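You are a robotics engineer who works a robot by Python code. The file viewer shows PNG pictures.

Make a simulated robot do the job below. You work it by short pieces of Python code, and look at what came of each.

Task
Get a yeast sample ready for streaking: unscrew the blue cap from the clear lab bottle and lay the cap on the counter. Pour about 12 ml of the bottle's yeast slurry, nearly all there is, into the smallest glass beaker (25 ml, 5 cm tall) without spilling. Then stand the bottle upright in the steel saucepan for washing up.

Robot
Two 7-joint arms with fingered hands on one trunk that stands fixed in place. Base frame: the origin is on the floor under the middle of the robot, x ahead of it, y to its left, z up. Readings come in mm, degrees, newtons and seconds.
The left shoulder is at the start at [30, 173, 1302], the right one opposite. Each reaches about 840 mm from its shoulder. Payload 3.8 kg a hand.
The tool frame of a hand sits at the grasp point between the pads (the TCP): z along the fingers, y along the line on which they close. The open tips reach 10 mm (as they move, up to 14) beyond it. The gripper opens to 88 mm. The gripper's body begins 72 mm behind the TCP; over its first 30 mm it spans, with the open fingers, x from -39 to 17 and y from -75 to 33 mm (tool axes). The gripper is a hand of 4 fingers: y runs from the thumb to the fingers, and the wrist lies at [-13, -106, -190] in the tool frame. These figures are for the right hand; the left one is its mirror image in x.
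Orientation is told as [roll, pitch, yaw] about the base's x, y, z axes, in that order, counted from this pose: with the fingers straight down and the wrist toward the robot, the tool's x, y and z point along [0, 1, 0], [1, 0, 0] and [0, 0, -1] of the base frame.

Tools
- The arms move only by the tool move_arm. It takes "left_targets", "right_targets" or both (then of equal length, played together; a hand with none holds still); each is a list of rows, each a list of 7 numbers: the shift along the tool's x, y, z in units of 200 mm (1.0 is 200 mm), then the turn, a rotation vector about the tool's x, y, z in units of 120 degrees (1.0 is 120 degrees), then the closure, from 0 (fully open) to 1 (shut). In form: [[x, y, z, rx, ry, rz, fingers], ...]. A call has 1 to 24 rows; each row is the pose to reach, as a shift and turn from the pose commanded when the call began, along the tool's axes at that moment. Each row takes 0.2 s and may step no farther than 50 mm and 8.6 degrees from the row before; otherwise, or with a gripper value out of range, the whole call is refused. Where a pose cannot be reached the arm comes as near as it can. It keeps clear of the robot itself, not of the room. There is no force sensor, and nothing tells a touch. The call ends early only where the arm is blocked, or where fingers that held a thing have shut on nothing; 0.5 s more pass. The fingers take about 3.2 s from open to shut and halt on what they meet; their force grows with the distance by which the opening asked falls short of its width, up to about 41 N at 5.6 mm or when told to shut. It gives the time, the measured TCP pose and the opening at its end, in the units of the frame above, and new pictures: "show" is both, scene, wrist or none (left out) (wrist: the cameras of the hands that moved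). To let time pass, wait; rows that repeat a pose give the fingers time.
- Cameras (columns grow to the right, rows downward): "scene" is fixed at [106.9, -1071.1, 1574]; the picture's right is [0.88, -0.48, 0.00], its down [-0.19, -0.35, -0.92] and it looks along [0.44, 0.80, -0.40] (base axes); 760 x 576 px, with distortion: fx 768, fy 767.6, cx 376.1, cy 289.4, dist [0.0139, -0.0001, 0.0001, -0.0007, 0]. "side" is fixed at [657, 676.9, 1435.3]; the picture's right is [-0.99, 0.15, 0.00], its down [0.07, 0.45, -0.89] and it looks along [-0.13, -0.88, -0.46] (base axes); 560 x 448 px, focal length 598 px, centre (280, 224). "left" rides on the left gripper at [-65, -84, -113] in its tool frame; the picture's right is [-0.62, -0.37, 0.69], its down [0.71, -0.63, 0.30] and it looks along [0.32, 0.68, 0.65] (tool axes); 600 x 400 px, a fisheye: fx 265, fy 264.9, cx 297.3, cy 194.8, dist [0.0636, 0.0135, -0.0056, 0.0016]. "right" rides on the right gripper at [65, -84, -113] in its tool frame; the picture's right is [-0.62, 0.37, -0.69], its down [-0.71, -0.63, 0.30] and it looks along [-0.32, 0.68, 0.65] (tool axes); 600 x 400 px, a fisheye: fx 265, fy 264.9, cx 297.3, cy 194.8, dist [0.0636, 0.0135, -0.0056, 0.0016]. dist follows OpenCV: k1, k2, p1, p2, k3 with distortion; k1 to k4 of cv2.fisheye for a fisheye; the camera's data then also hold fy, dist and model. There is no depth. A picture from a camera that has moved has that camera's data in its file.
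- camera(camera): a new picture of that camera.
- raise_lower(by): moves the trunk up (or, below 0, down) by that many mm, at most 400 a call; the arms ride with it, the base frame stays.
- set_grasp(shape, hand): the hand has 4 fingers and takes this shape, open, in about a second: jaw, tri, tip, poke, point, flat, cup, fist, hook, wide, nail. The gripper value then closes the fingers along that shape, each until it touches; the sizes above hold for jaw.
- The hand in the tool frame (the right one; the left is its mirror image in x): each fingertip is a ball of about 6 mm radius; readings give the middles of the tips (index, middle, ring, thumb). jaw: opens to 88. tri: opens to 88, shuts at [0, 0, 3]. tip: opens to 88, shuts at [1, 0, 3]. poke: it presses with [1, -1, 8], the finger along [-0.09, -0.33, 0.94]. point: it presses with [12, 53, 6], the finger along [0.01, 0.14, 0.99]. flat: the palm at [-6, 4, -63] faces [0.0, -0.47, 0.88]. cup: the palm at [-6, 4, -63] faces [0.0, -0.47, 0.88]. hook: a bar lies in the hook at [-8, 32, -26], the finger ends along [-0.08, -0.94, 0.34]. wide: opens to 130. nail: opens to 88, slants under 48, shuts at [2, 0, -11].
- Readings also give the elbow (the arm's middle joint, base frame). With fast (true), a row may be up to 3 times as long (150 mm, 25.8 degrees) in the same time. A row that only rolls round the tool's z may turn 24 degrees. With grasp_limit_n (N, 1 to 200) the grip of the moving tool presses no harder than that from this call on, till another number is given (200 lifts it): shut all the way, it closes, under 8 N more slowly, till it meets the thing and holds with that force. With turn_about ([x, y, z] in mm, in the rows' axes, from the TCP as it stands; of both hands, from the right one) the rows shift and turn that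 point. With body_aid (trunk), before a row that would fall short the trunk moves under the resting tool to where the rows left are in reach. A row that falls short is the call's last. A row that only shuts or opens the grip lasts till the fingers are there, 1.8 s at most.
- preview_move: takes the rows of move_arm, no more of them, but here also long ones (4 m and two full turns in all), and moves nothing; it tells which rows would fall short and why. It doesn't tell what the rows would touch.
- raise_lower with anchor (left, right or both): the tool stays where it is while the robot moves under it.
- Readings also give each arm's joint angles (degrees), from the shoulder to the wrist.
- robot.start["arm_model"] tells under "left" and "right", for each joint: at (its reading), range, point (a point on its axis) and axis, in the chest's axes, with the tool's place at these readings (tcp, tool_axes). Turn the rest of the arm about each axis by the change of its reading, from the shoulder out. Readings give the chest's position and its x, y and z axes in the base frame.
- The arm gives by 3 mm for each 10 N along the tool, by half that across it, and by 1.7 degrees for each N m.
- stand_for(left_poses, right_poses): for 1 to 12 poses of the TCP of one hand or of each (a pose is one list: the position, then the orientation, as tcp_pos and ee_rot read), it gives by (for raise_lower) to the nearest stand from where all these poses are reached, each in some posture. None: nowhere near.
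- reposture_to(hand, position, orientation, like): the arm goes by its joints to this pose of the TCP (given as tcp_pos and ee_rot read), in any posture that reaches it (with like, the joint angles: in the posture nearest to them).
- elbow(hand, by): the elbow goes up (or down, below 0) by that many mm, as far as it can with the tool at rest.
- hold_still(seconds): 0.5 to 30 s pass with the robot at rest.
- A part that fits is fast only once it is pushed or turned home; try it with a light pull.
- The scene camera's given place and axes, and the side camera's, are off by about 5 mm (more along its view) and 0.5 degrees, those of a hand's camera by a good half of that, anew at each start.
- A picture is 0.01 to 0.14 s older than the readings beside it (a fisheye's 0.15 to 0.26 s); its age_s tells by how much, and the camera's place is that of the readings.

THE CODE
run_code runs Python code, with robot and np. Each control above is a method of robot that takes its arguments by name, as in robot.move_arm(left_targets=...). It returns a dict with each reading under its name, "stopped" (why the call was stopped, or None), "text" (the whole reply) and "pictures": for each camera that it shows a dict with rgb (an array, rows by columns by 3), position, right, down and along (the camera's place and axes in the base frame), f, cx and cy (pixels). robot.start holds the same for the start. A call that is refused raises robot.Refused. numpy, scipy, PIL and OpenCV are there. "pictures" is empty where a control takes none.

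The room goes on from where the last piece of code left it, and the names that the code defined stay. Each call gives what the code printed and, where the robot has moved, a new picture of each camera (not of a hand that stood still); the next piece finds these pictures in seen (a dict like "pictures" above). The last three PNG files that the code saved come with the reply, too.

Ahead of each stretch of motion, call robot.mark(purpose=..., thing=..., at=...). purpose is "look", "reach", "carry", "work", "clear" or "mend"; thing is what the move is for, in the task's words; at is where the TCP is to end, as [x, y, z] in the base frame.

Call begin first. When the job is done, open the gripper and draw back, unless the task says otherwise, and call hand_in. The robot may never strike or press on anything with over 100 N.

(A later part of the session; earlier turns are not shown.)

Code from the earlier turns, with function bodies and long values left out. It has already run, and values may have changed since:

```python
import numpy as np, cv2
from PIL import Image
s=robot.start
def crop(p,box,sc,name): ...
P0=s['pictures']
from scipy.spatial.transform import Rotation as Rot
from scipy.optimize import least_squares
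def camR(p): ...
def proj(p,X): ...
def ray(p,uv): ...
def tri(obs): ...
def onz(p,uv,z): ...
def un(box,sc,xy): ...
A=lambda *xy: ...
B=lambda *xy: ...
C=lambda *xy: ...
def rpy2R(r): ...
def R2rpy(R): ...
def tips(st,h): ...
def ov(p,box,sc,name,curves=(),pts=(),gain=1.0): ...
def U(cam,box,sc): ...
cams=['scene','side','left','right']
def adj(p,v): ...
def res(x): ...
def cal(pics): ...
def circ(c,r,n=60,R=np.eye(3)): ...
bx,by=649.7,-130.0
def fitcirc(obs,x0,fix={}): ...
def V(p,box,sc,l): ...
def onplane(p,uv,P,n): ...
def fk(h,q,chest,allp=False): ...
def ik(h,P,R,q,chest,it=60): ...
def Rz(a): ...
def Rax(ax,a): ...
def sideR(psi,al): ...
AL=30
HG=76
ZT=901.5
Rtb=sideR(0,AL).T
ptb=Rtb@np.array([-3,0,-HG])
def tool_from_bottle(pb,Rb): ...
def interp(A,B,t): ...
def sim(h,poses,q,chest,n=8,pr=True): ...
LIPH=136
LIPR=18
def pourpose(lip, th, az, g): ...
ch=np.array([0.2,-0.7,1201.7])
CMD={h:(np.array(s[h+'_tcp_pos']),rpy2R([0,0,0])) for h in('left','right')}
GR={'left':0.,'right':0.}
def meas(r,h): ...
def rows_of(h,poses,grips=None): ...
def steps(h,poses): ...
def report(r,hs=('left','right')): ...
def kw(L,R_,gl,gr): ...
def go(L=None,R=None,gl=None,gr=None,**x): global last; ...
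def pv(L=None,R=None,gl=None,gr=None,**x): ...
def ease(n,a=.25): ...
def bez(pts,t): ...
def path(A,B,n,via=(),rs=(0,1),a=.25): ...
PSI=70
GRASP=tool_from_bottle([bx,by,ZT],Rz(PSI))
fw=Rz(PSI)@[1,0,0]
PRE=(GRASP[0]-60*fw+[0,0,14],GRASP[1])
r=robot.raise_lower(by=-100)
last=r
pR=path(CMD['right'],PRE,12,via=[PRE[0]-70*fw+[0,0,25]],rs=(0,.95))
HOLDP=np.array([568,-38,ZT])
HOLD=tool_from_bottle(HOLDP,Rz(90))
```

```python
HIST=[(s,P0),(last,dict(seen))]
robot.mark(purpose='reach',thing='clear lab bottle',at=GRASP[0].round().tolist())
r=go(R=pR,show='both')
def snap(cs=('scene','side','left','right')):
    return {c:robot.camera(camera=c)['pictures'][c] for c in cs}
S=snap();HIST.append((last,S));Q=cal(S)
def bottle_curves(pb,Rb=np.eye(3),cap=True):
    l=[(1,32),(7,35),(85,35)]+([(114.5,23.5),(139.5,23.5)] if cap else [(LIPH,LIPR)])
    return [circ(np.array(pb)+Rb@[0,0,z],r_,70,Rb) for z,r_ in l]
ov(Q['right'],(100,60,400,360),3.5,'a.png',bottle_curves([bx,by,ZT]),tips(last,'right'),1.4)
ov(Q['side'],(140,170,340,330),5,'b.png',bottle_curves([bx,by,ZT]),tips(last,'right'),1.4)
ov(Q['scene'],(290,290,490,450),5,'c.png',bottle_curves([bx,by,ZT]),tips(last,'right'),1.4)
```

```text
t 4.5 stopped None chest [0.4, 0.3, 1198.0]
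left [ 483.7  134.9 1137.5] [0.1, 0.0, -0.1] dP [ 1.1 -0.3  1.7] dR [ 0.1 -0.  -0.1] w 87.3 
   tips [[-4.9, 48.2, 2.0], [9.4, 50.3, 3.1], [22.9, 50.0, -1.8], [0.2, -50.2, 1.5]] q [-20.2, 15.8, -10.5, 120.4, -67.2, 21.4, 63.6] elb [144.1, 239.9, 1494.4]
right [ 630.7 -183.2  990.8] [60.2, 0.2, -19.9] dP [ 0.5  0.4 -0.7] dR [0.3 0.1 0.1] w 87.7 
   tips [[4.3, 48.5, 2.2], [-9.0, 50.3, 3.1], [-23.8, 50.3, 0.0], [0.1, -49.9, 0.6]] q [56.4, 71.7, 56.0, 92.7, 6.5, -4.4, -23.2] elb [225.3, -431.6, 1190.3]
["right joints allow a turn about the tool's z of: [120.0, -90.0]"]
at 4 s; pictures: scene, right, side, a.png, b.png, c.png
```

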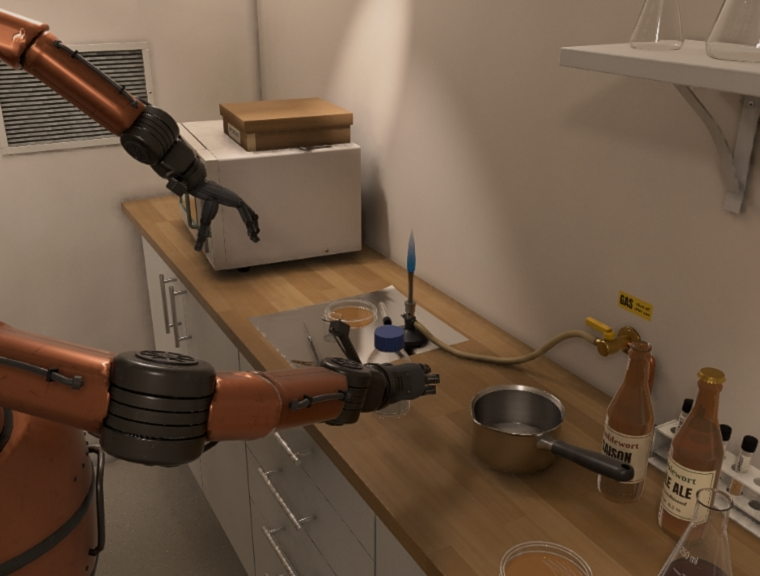

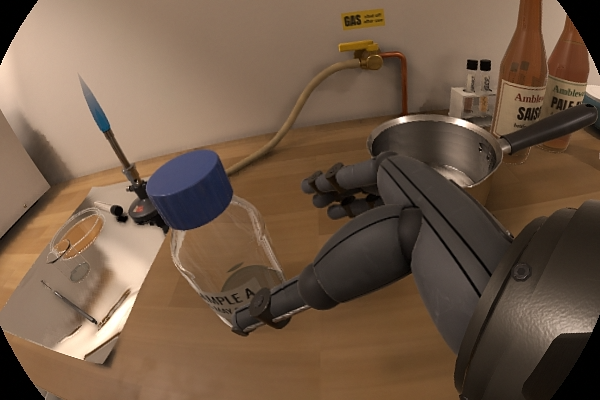

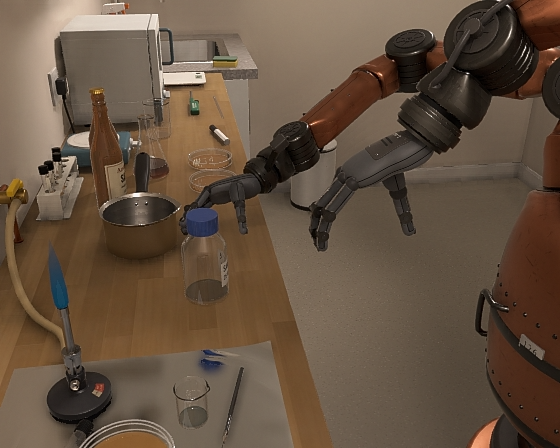

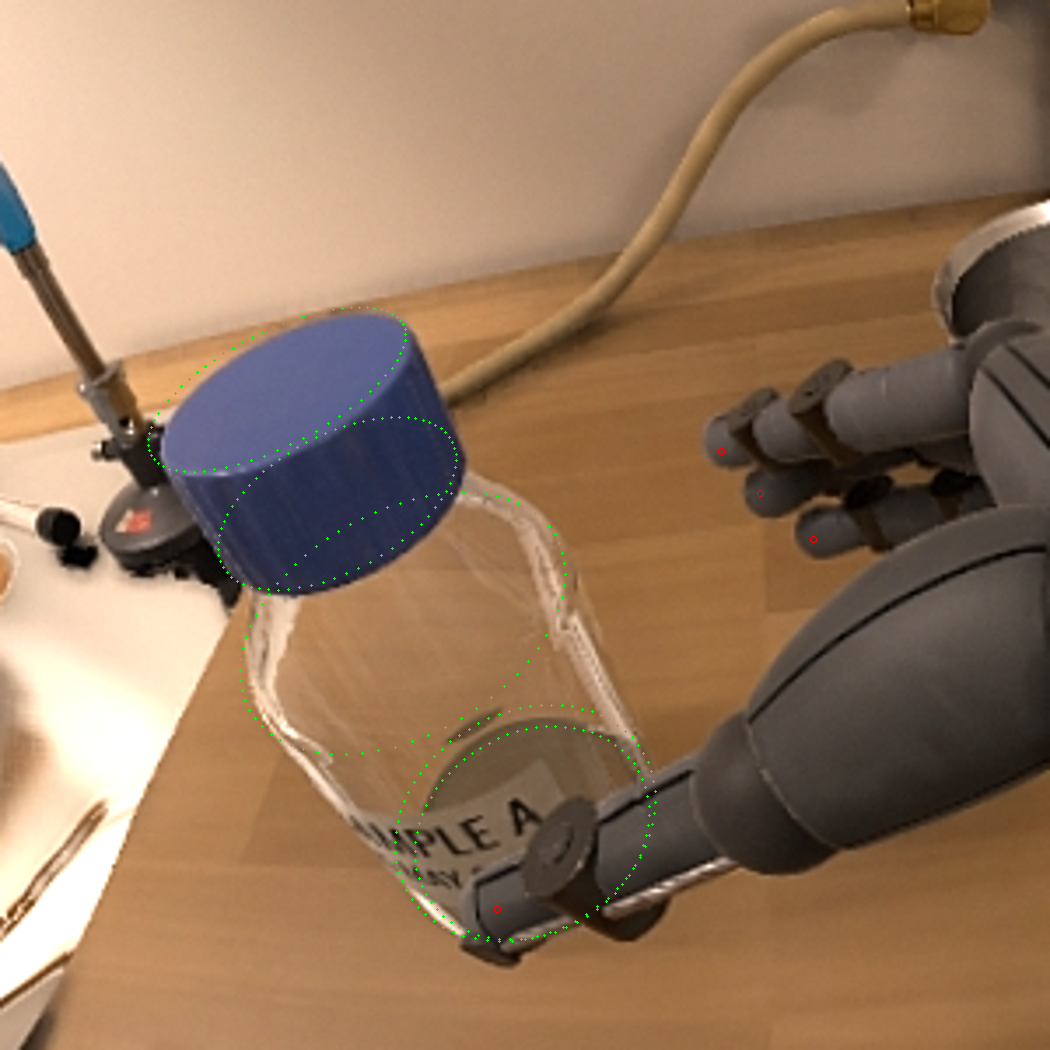

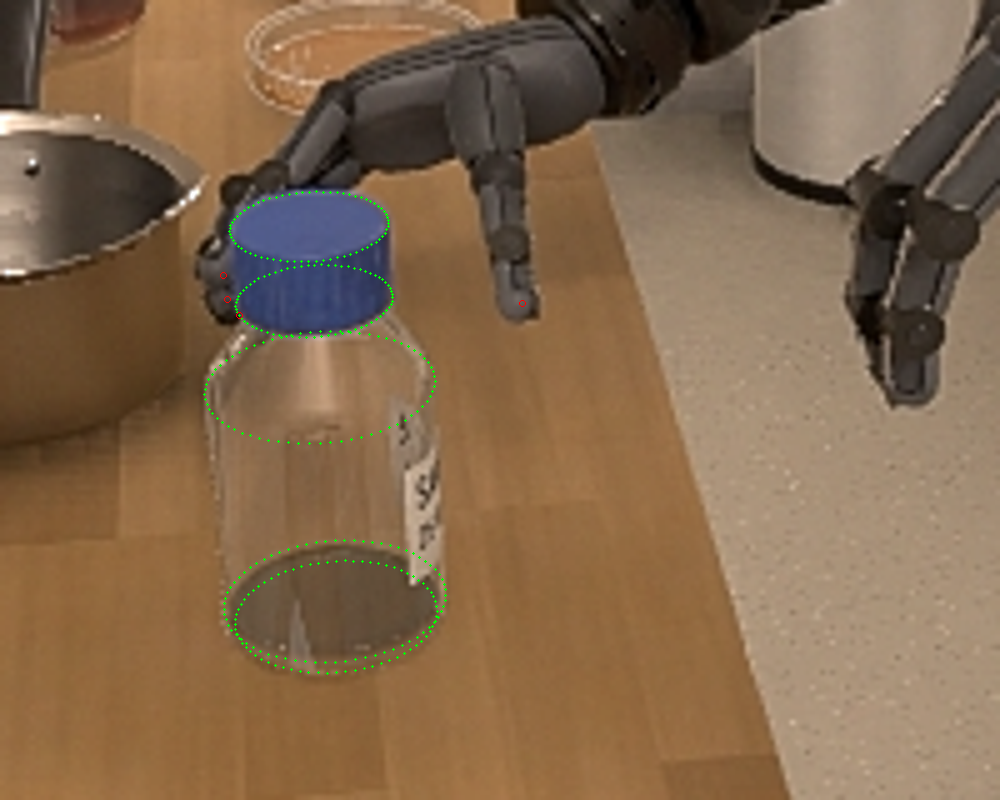

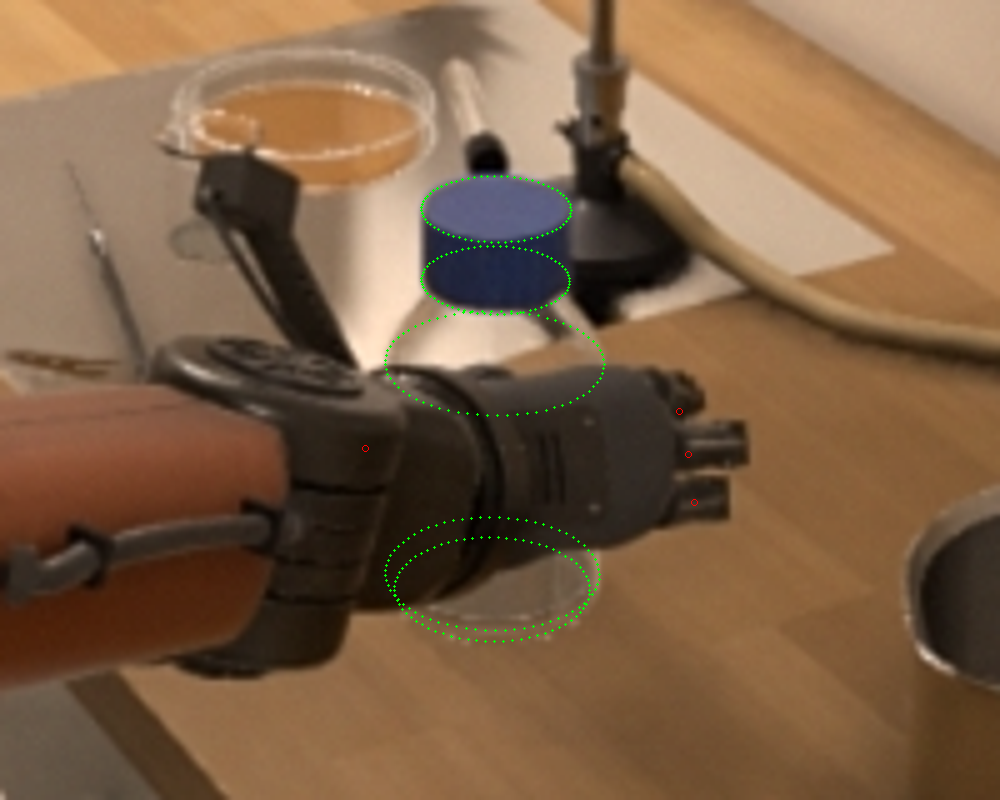

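```python
GRASP=tool_from_bottle([bx,by,ZT-0.5],Rz(PSI))
robot.mark(purpose='reach',thing='clear lab bottle',at=GRASP[0].round().tolist())
pR=path(CMD['right'],GRASP,5)
r=go(R=pR+[GRASP],gr=[0]*5+[1])
S=snap();HIST.append((last,S));Q=cal(S)
ov(Q['right'],(130,60,430,360),3.5,'a.png',bottle_curves([bx,by,ZT-.5]),tips(last,'right'),1.4)
ov(Q['side'],(140,170,340,330),5,'b.png',bottle_curves([bx,by,ZT]),tips(last,'right'),1.4)
```

```text
t 7.5 stopped None chest [0.3, 0.3, 1198.0]
left [ 483.6  134.9 1137.2] [0.1, 0.0, -0.1] dP [ 1.  -0.3  1.4] dR [ 0.1 -0.  -0.1] w 87.3 
   tips [[-4.9, 48.2, 2.0], [9.4, 50.3, 3.1], [22.9, 50.0, -1.8], [0.2, -50.2, 1.5]] q [-20.2, 15.9, -10.5, 120.4, -67.3, 21.4, 63.7] elb [144.1, 239.9, 1494.4]
right [ 651.7 -127.4  977.4] [60.0, 0.1, -19.9] dP [ 1.  -0.2  0.4] dR [0.  0.1 0.1] w 49.5 
   tips [[5.0, 37.0, 4.2], [-9.6, 38.2, 3.3], [-23.5, 37.9, 0.0], [1.1, -35.3, 3.5]] q [49.1, 76.3, 54.6, 89.8, 6.2, -10.1, -22.8] elb [259.7, -403.0, 1178.6]
["right joints allow a turn about the tool's z of: [40.0, -90.0]"]
at 7 s; pictures: scene, right, side, a.png, b.png
```

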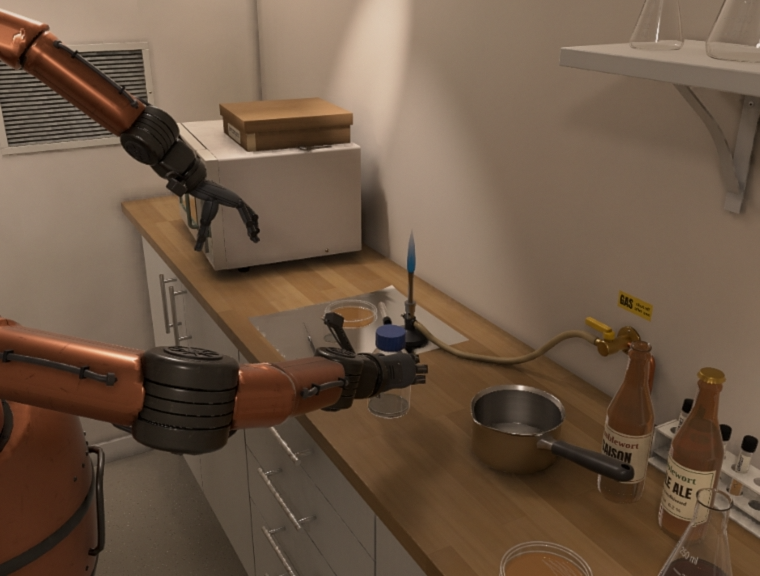

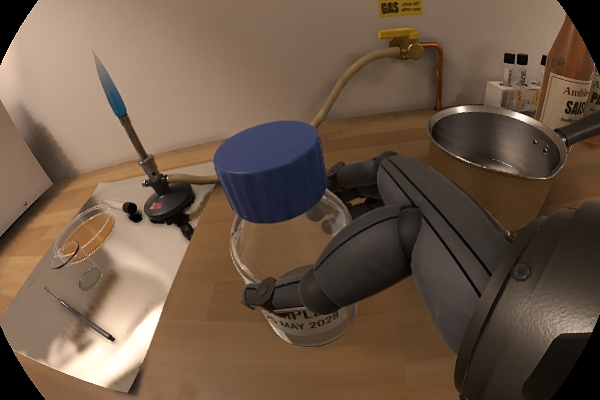

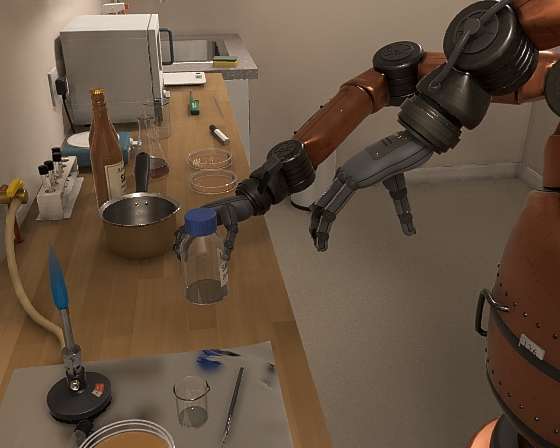

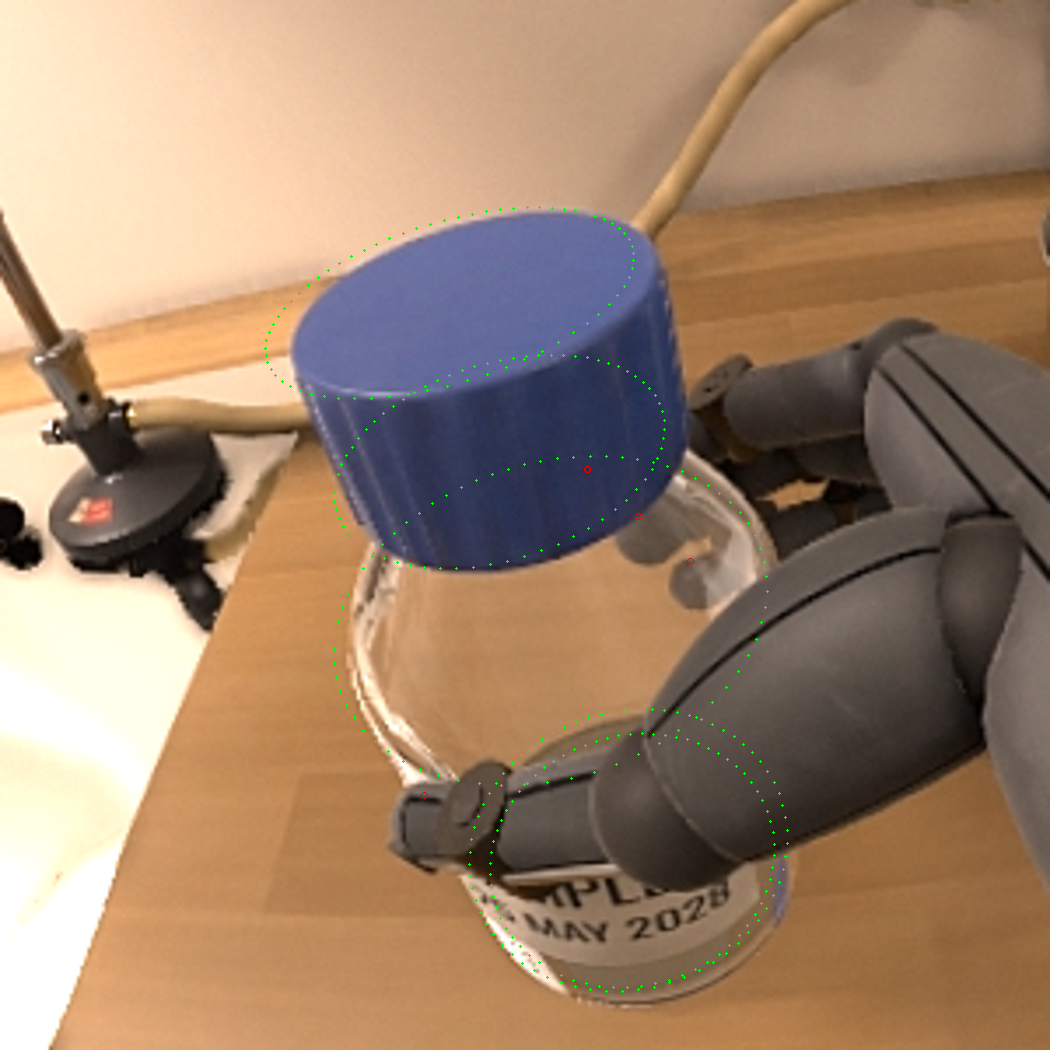

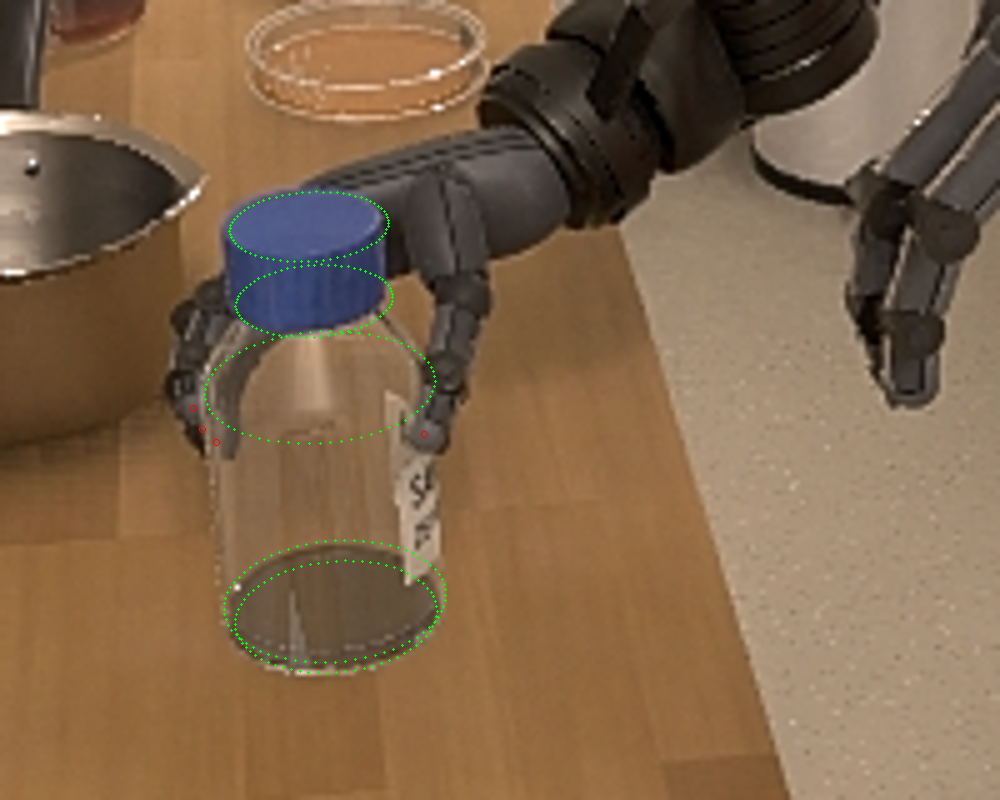

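```python
def bluecont(p,near,rad):
    a=p['rgb'].astype(np.float32);sc=4
    f_=(a[...,2]-a[...,0])/(a[...,2]+a[...,0]+20)
    f_=cv2.resize(cv2.GaussianBlur(f_,(0,0),.6),None,fx=sc,fy=sc,interpolation=cv2.INTER_CUBIC)
    m=(f_>0.045).astype(np.uint8)
    cs,_=cv2.findContours(m,cv2.RETR_EXTERNAL,cv2.CHAIN_APPROX_NONE)
    cs=[c for c in cs if np.linalg.norm(c[:,0].mean(0)/sc-near)<rad]
    c=max(cs,key=cv2.contourArea)[:,0]
    return (c+.5)/sc-.5
def hull_d(p,curves,pts):
    hl=cv2.convexHull(proj(p,np.vstack(curves)).astype(np.float32))[:,0].astype(float)
    uv=proj(p,np.vstack(curves));idx=cv2.convexHull(uv.astype(np.float32),returnPoints=False)[:,0];hl=uv[idx]
    e_=np.roll(hl,-1,0)-hl;n=np.c_[e_[:,1],-e_[:,0]];n/=np.linalg.norm(n,axis=1)[:,None]
    if ((hl.mean(0)-hl[0])@n[0])>0:n=-n
    return ((pts[:,None]-hl[None])*n[None]).sum(2).max(1)
def fitcap(Q,cs,c0,free=False,r=23.5,hh=25,R=np.eye(3)):
    C_={k:bluecont(Q[k],proj(Q[k],np.array(c0)-R[:,2]*12)[0],60 if k in('left','right') else 20) for k in cs}
    C_={k:v[::max(1,len(v)//100)] for k,v in C_.items()}
    def rs(x):
        rr,h2=(x[3],x[4]) if free else (r,hh)
        cv=[circ(x[:3],rr-1,90,R),circ(x[:3]-R[:,2],rr,90,R),circ(x[:3]-h2*R[:,2],rr,90,R)]
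        return np.concatenate([hull_d(Q[k],cv,C_[k]) for k in cs])
    so=least_squares(rs,np.r_[c0,r,hh][:5 if free else 3],loss='cauchy',f_scale=.5)
    return so.x.round(2),np.median(np.abs(so.fun)).round(2)
Qp=cal(HIST[2][1])
print(fitcap(Qp,['scene','side','right'],[bx,by,1041],True))
print(fitcap(Qp,['scene','side'],[bx,by,1041],True))
print(fitcap(Qp,['right'],[bx,by,1041]))
print(fitcap(Q,['scene','side','right'],[bx,by,1041],True))
print(fitcap(Q,['scene','side'],[bx,by,1041],True))
print(fitcap(Q,['right'],[bx,by,1041]))
r=robot.camera(camera='right');print(r['text'])
```

```text
(array([ 649.26, -132.04, 1041.95,   22.19,   26.91]), np.float64(0.53))
(array([ 650.53, -129.55, 1043.56,   22.28,   26.32]), np.float64(0.39))
(array([ 652.48, -129.13, 1037.8 ]), np.float64(0.22))
(array([ 650.25, -133.  , 1039.52,   23.3 ,   25.1 ]), np.float64(0.86))
(array([ 652.68, -130.52, 1042.36,   21.81,   24.97]), np.float64(0.29))
(array([ 650.8 , -132.81, 1039.05]), np.float64(0.19))
taken
at 7 s; pictures: none, as the robot has not moved
```

```python
def capcv(c,r,hh,R=np.eye(3)): return [circ(c,r-1,90,R),circ(c-R[:,2],r,90,R),circ(c-hh*R[:,2],r,90,R)]
sets=[(cal(HIST[0][1]),['scene','side','right','left'],0),(cal(HIST[1][1]),['right'],0),(Qp,['scene','side','right'],0),(Q,['scene','side','right'],1)]
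CC=[]
for Qs,cs,j in sets:
    for k in cs:
        v=bluecont(Qs[k],proj(Qs[k],[bx,by,1029])[0],30);CC.append((Qs[k],k,j,v[::max(1,len(v)//80)]))
def rs(x):
    return np.concatenate([hull_d(p,capcv(x[3*j:3*j+3],x[6],x[7]),v)-x[8+cams.index(k)] for p,k,j,v in CC])
so=least_squares(rs,np.r_[bx,by,1041,bx,by,1041,23.5,25,0,0,0,0],loss='cauchy',f_scale=.5);print(so.x.round(2))
im=Q['right']['rgb'].copy();im=cv2.resize(im,None,fx=4,fy=4,interpolation=cv2.INTER_CUBIC)
for u,v in CC[-1][3]: cv2.circle(im,(int((u+.5)*4),int((v+.5)*4)),2,(255,0,0),-1)
for u,v in proj(Q['right'],np.vstack(capcv(so.x[3:6],so.x[6],so.x[7]))): cv2.circle(im,(int((u+.5)*4),int((v+.5)*4)),1,(0,255,0),-1)
Image.fromarray(im[400:1000,750:1450]).save('a.png')
```

```text
[ 650.26 -130.77 1043.57  651.44 -132.64 1043.46   24.31   27.59   -1.79
   -1.09   -1.47   -1.72]
at 7 s; pictures: a.png
```

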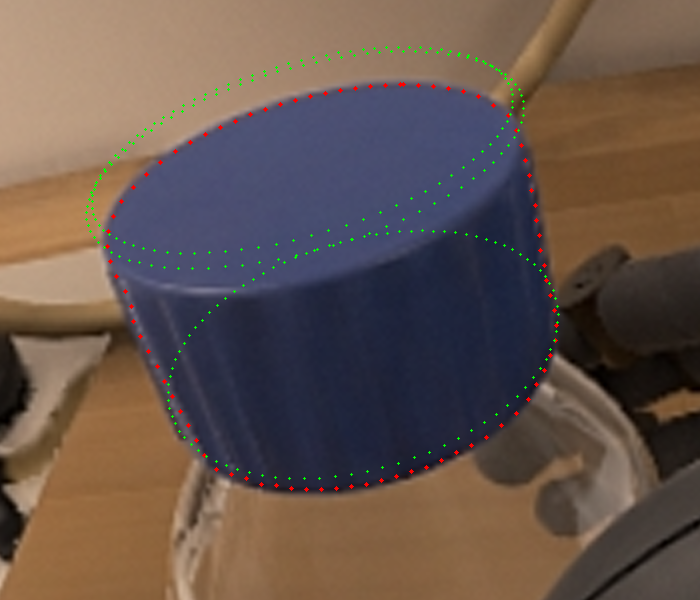

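```python
capT=CMD['right'][1].T@(np.array([650.3,-132.5,1039.5])-CMD['right'][0]);print(capT)
HOLD=tool_from_bottle([568,-38,ZT-.5],Rz(92))
capH=HOLD[0]+HOLD[1]@capT;print(capH)
robot.mark(purpose='reach',thing='blue cap',at=(capH+[0,0,-9]).round().tolist())
r=robot.set_grasp(shape='tri',hand='left');last=r;report(r)
S=snap();Q=cal(S)
ov(Q['side'],(280,100,460,270),5,'a.png',pts=tips(last,'left'),gain=1.5)
```

```text
[ 51.554578     1.41886593 -35.70485154]
[ 569.4928268   -40.09319568 1039.5       ]
t 8.4 stopped None chest [0.3, 0.3, 1198.0]
left [ 483.6  134.9 1137.2] [0.1, 0.0, -0.1] dP [ 1.  -0.3  1.4] dR [ 0.1 -0.  -0.1] w 86.4 
   tips [[-7.6, 49.1, 2.0], [6.5, 49.9, 3.0], [20.9, -6.6, -42.2], [0.2, -50.2, 1.5]] q [-20.2, 15.9, -10.5, 120.5, -67.3, 21.4, 63.7] elb [144.1, 239.9, 1494.4]
right [ 651.7 -127.3  977.2] [60.0, 0.2, -19.9] dP [ 1.  -0.1  0.2] dR [0.1 0.2 0.1] w 48.9 
   tips [[6.1, 36.9, 3.8], [-7.9, 37.9, 3.1], [-23.5, 37.9, 0.0], [1.1, -35.3, 3.5]] q [49.1, 76.3, 54.5, 89.8, 6.3, -10.1, -22.7] elb [259.7, -403.0, 1178.6]
at 8 s; pictures: scene, side, a.png
```

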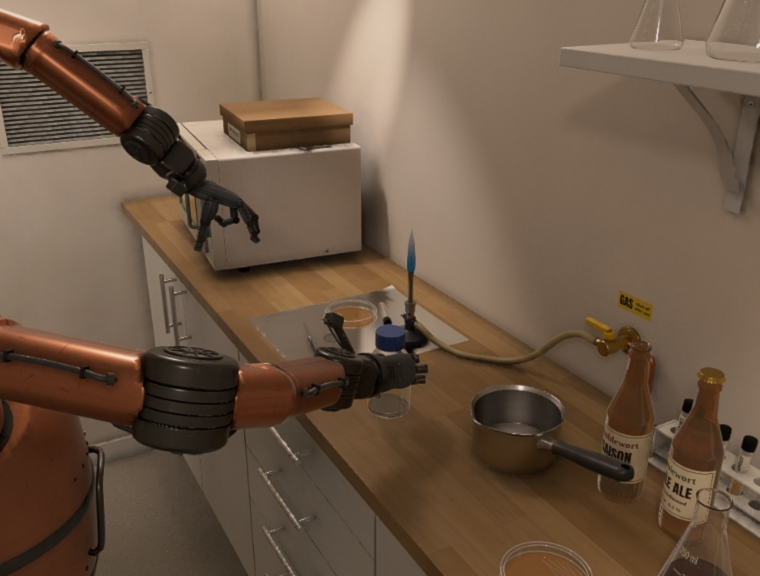

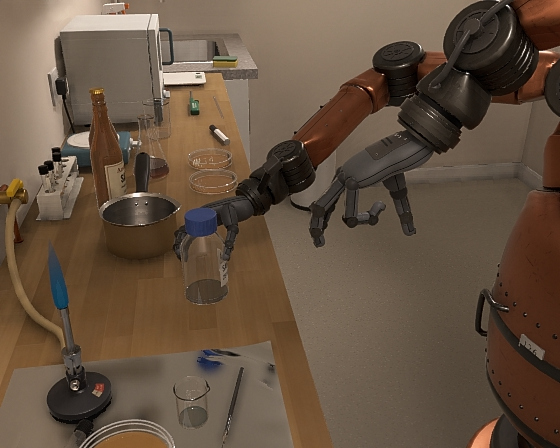

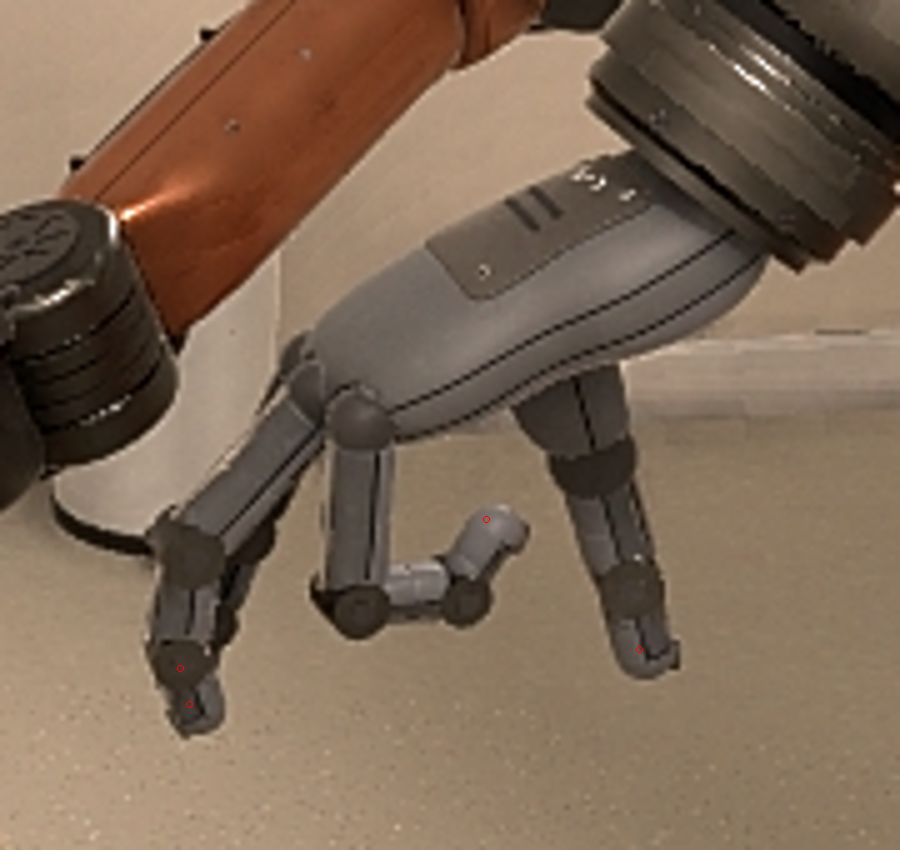

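```python
Y0=-105
n=16
pR=path(CMD['right'],HOLD,11,via=[CMD['right'][0]+[0,0,22],HOLD[0]+[0,0,22]],rs=(.1,.9),a=.35);pR+= [HOLD]*(n-len(pR))
LA=(capH+[0,0,25],rpy2R([0,0,Y0]))
pL=path(CMD['left'],LA,n,via=[capH+[0,0,95]],rs=(0,1),a=.2)
print(steps('left',pL),steps('right',pR))
rr=pv(L=pL,R=pR,gl=np.linspace(0,.25,n))
assert 'every row is in reach' in rr['text']
robot.mark(purpose='carry',thing='clear lab bottle',at=HOLD[0].round().tolist())
r=go(L=pL,R=pR,gl=np.linspace(0,.25,n))
S=snap();HIST.append((last,S));Q=cal(S)
for cs in(['right'],['left'],['left','right']):print(cs,fitcap(Q,cs,capH,r=23.2))
print(fitcap(Q,['left','right'],capH,True))
```

```text
[16.7  7.8] [16.9  3.4]
['every row is in reach', 'left fingertips at the last pose, as now bent (base frame): [[550.0, -85.0, 1063.0], [563.0, -90.0, 1062.0], [591.0, -38.0, 1107.0], [582.0, 9.0, 1064.0]]', 'right fingertips at the last pose, as now bent (base frame): [[605.0, -27.0, 981.0], [606.0, -35.0, 969.0], [606.0, -45.0, 958.0], [532.0, -33.0, 977.0]]']
t 12.1 stopped None chest [0.6, 0.4, 1198.0]
left [ 569.6  -39.9 1065. ] [-0.1, 0.1, -105.0] dP [0.1 0.2 0.5] dR [0.1 0.1 0. ] w 65.9 
   tips [[-6.9, 39.3, 3.2], [7.2, 39.5, 2.1], [21.8, -6.1, -46.5], [0.1, -40.6, 1.9]] q [5.6, 72.9, 50.1, 49.5, -30.8, 74.4, -76.8] elb [345.9, 205.0, 1265.6]
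right [569.2 -35.8 978.5] [60.0, 0.2, 2.1] dP [ 1.3 -0.8  1.5] dR [-0.   0.2  0.1] w 58.7 
   tips [[6.1, 36.9, 3.8], [-7.9, 37.9, 3.1], [-23.5, 37.9, 0.0], [1.1, -35.3, 3.5]] q [47.0, 75.0, 52.5, 98.0, 2.9, 1.0, -25.9] elb [267.5, -393.9, 1184.3]
["left joints allow a turn about the tool's z of: [10.0, -190.0]", "right joints allow a turn about the tool's z of: [80.0, -100.0]"]
['right'] (array([ 570.18,  -40.94, 1039.3 ]), np.float64(0.44))
['left'] (array([ 572.05,  -40.32, 1040.81]), np.float64(0.42))
['left', 'right'] (array([ 570.8 ,  -40.66, 1038.87]), np.float64(1.21))
(array([ 571.29,  -40.28, 1038.81,   23.39,   25.51]), np.float64(1.19))
at 12 s; pictures: scene, right, left, side
```

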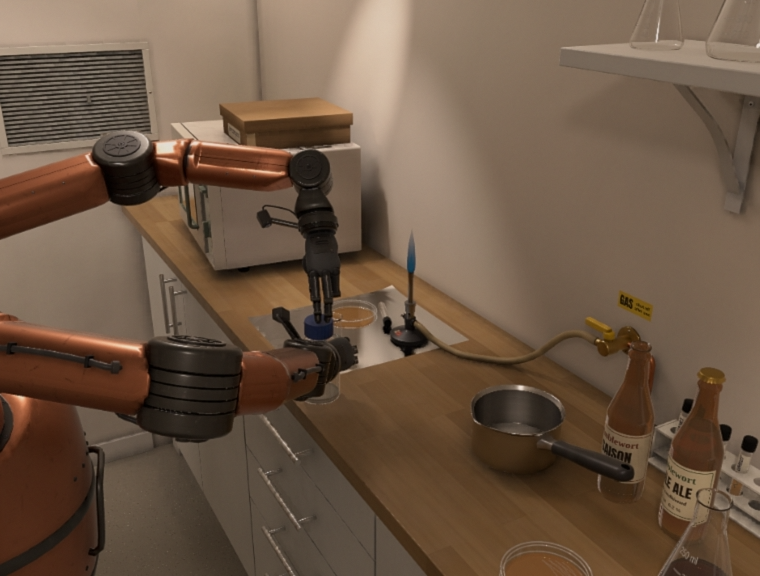

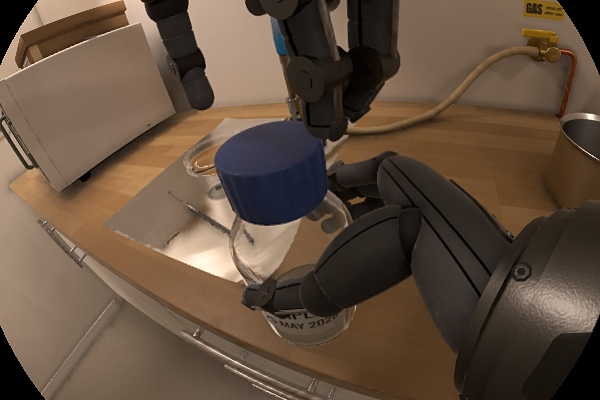

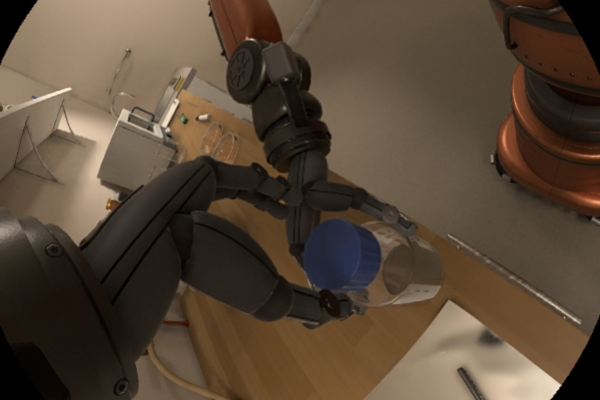

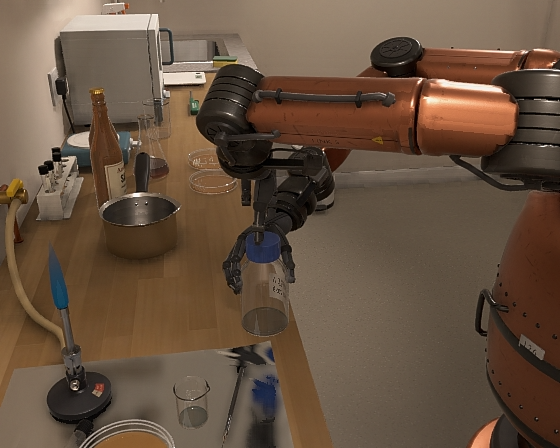

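```python
capC=np.array([570.8,-40.5,1039.5])
cv=[circ([*capC[:2],1022],43,120),circ([*capC[:2],1039.5],23.4,80)]
ov(Q['left'],(240,130,460,340),5,'a.png',cv,gain=2.2)
ov(Q['right'],(160,60,500,340),3,'b.png',cv,gain=2.0)
ZG=1031.
def Lp(y,dz=0): return (np.array([capC[0],capC[1],ZG+dz]),rpy2R([0,0,y]))
for y1 in (60,70,75,80):
    ys=Y0+(y1-Y0)*ease(12)
    pv(L=[Lp(Y0)]+[Lp(y,(y-Y0)/360*4) for y in ys],gl=.32)
Pr,Rr=meas(last,'right')
camr=Pr+Rr@(np.array([65,-84,-113])-14*np.array([-.32,.68,.65]))
for y in range(-60,81,20):
    P,R=Lp(y);caml=P+R@(np.array([-65,-84,-113])-14*np.array([.32,.68,.65]))
    print(y,np.linalg.norm(caml-camr).round(),np.linalg.norm(P+R@[13,-58,-126]-camr).round(),np.linalg.norm(caml-(Pr+Rr@[-13,-106,-190])).round())
```

```text
['every row is in reach', 'left fingertips at the last pose, as now bent (base frame): [[596.0, -10.0, 1029.0], [584.0, -3.0, 1030.0], [549.0, -35.0, 1080.0], [551.0, -75.0, 1031.0]]']
['every row is in reach', 'left fingertips at the last pose, as now bent (base frame): [[591.0, -6.0, 1029.0], [577.0, -1.0, 1030.0], [549.0, -38.0, 1080.0], [557.0, -78.0, 1031.0]]']
['left hand would fall short: row 13 (row 13: the arm is stretched; short by 1.0 mm and 160.0 degrees; another posture of the arm reaches the last pose; with body_aid the robot looks for a place from which the rows are in reach)', 'left fingertips at the last pose, as now bent (base frame): [[587.0, -4.0, 1030.0], [574.0, -1.0, 1031.0], [549.0, -40.0, 1081.0], [560.0, -79.0, 1032.0]]']
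['left hand would fall short: row 12, 13 (row 12: the arm is stretched; short by 1.0 mm and 160.0 degrees; another posture of the arm reaches the last pose; with body_aid the robot looks for a place from which the rows are in reach)', 'left fingertips at the last pose, as now bent (base frame): [[584.0, -3.0, 1030.0], [570.0, 0.0, 1031.0], [549.0, -42.0, 1081.0], [564.0, -79.0, 1032.0]]']
-60 128.0 157.0 235.0
-40 96.0 142.0 199.0
-20 67.0 124.0 164.0
0 53.0 106.0 136.0
20 66.0 90.0 122.0
40 95.0 81.0 130.0
60 127.0 81.0 156.0
80 157.0 91.0 190.0
at 12 s; pictures: scene, side, a.png, b.png
```

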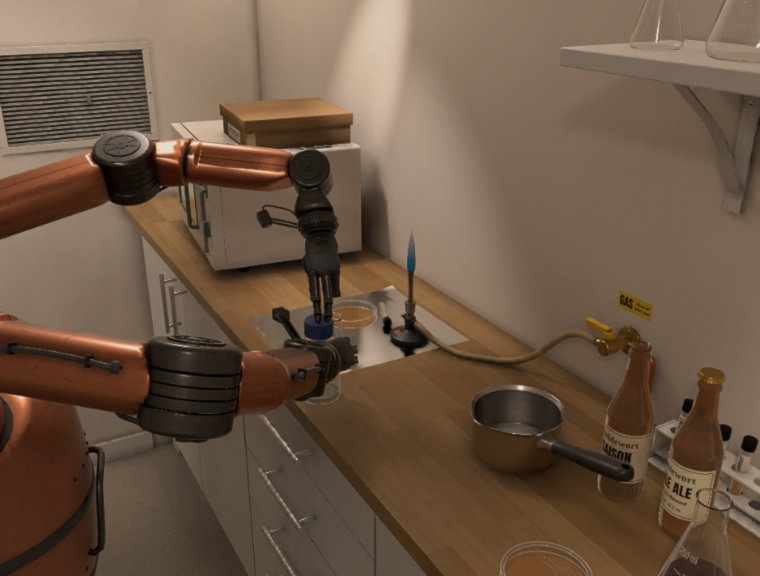

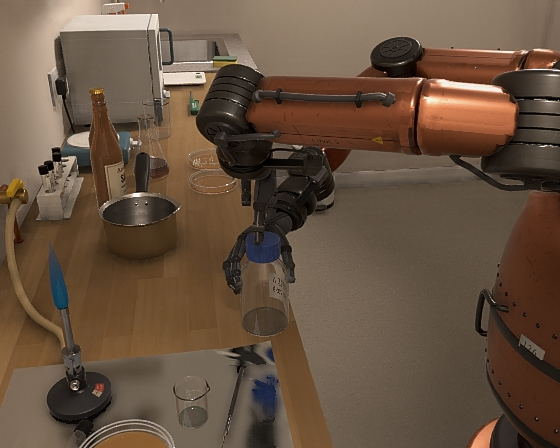

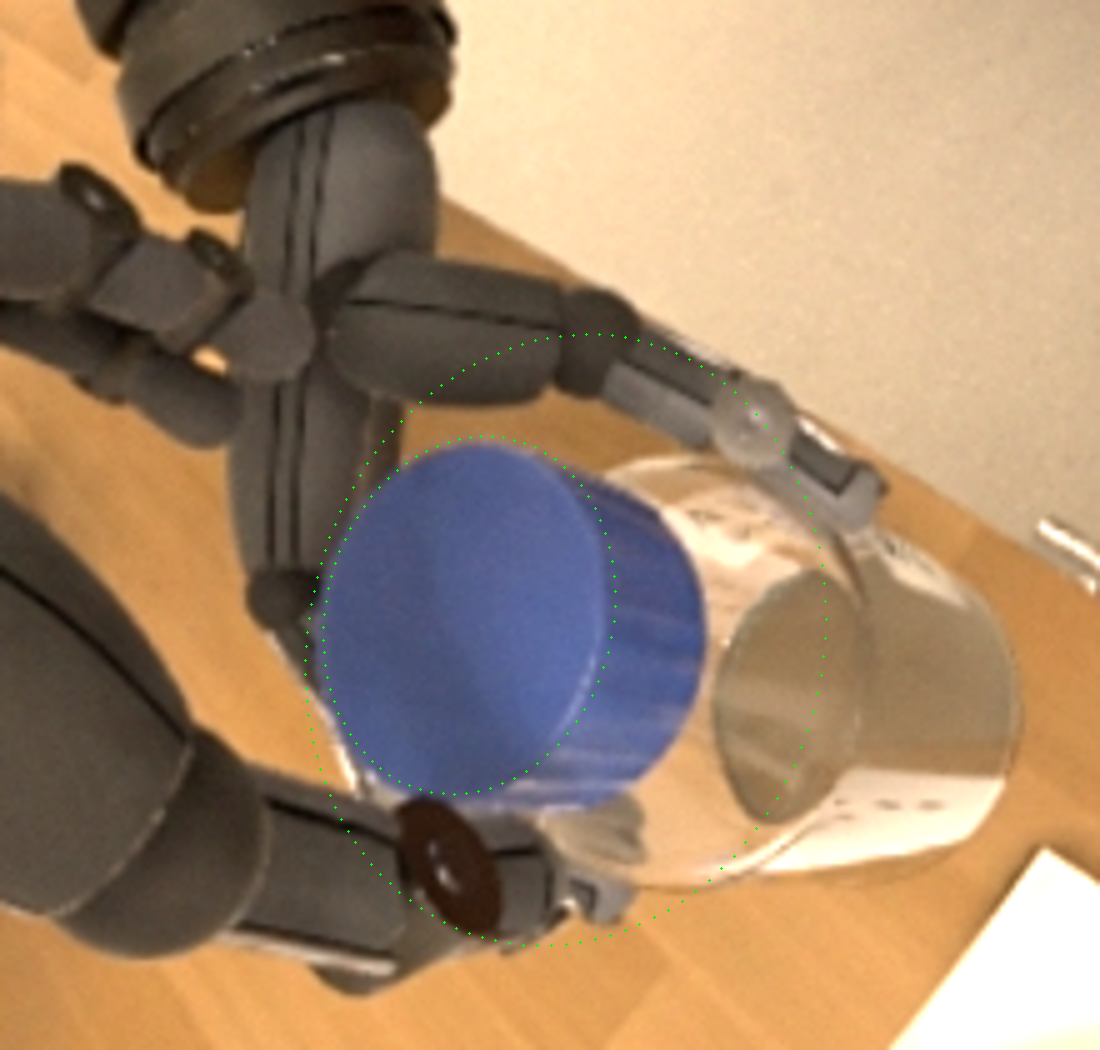

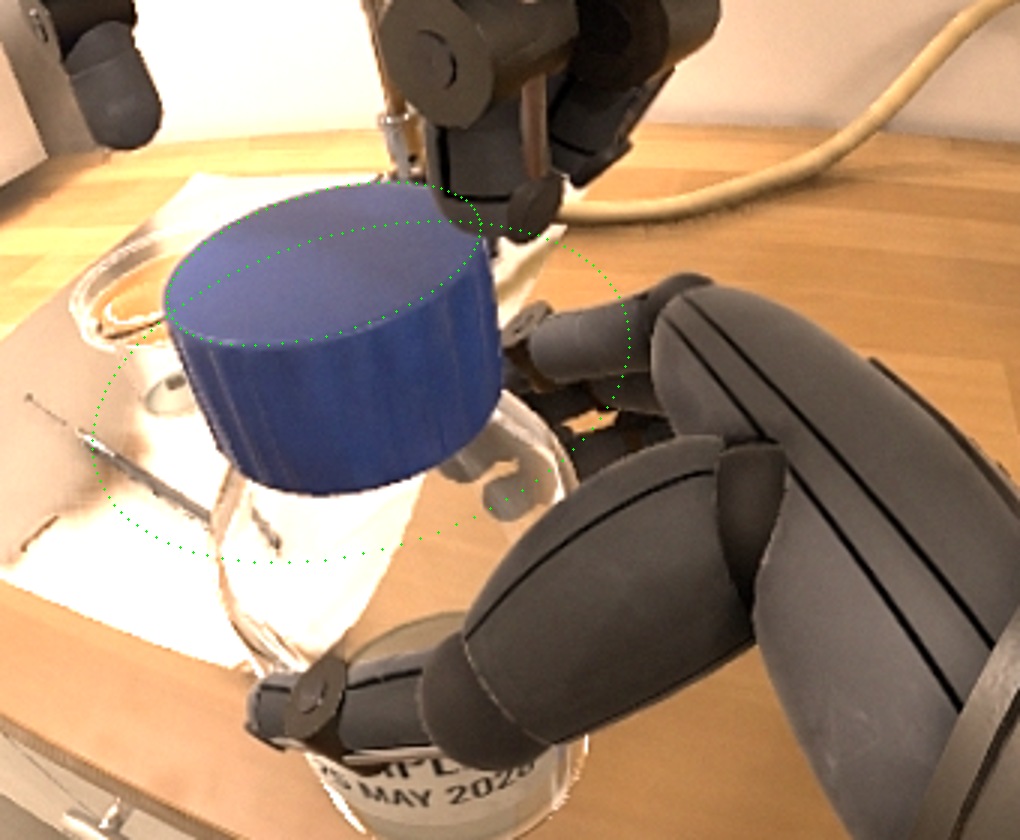

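```python
robot.mark(purpose='reach',thing='blue cap',at=Lp(Y0)[0].round().tolist())
pL=path(CMD['left'],Lp(Y0),4)
r=go(L=pL+[Lp(Y0)],gl=[.29,.32,.32,.32,1])
S=snap();HIST.append((last,S));Q=cal(S)
ov(Q['right'],(160,60,440,360),3.4,'a.png',capcv(capC,23.4,25),tips(last,'left'),gain=2.0)
ov(Q['left'],(220,130,460,340),4,'b.png',capcv(capC,23.4,25),tips(last,'left'),gain=2.0)
```

```text
t 14.9 stopped None chest [0.7, 0.3, 1198.0]
left [ 572.7  -39.5 1031.7] [0.1, 0.0, -104.8] dP [1.9 1.  0.7] dR [-0.  -0.1  0.2] w 28.6 
   tips [[-8.1, 22.8, 3.8], [5.2, 21.7, 2.8], [20.8, -5.9, -50.9], [0.3, -28.4, 3.0]] q [6.6, 75.5, 49.0, 50.0, -31.5, 71.4, -78.3] elb [350.1, 202.0, 1249.5]
right [568.1 -35.  977.8] [60.0, 0.1, 2.1] dP [0.2 0.  0.8] dR [-0.   0.1  0.1] w 49.2 
   tips [[3.8, 36.7, 3.7], [-8.1, 36.6, 2.9], [-23.5, 37.9, 0.0], [-0.5, -36.2, 3.2]] q [47.0, 75.1, 52.5, 98.3, 2.8, 0.8, -25.9] elb [267.5, -393.9, 1184.3]
["left joints allow a turn about the tool's z of: [10.0, -190.0]"]
at 15 s; pictures: scene, right, left, side, a.png, b.png
```

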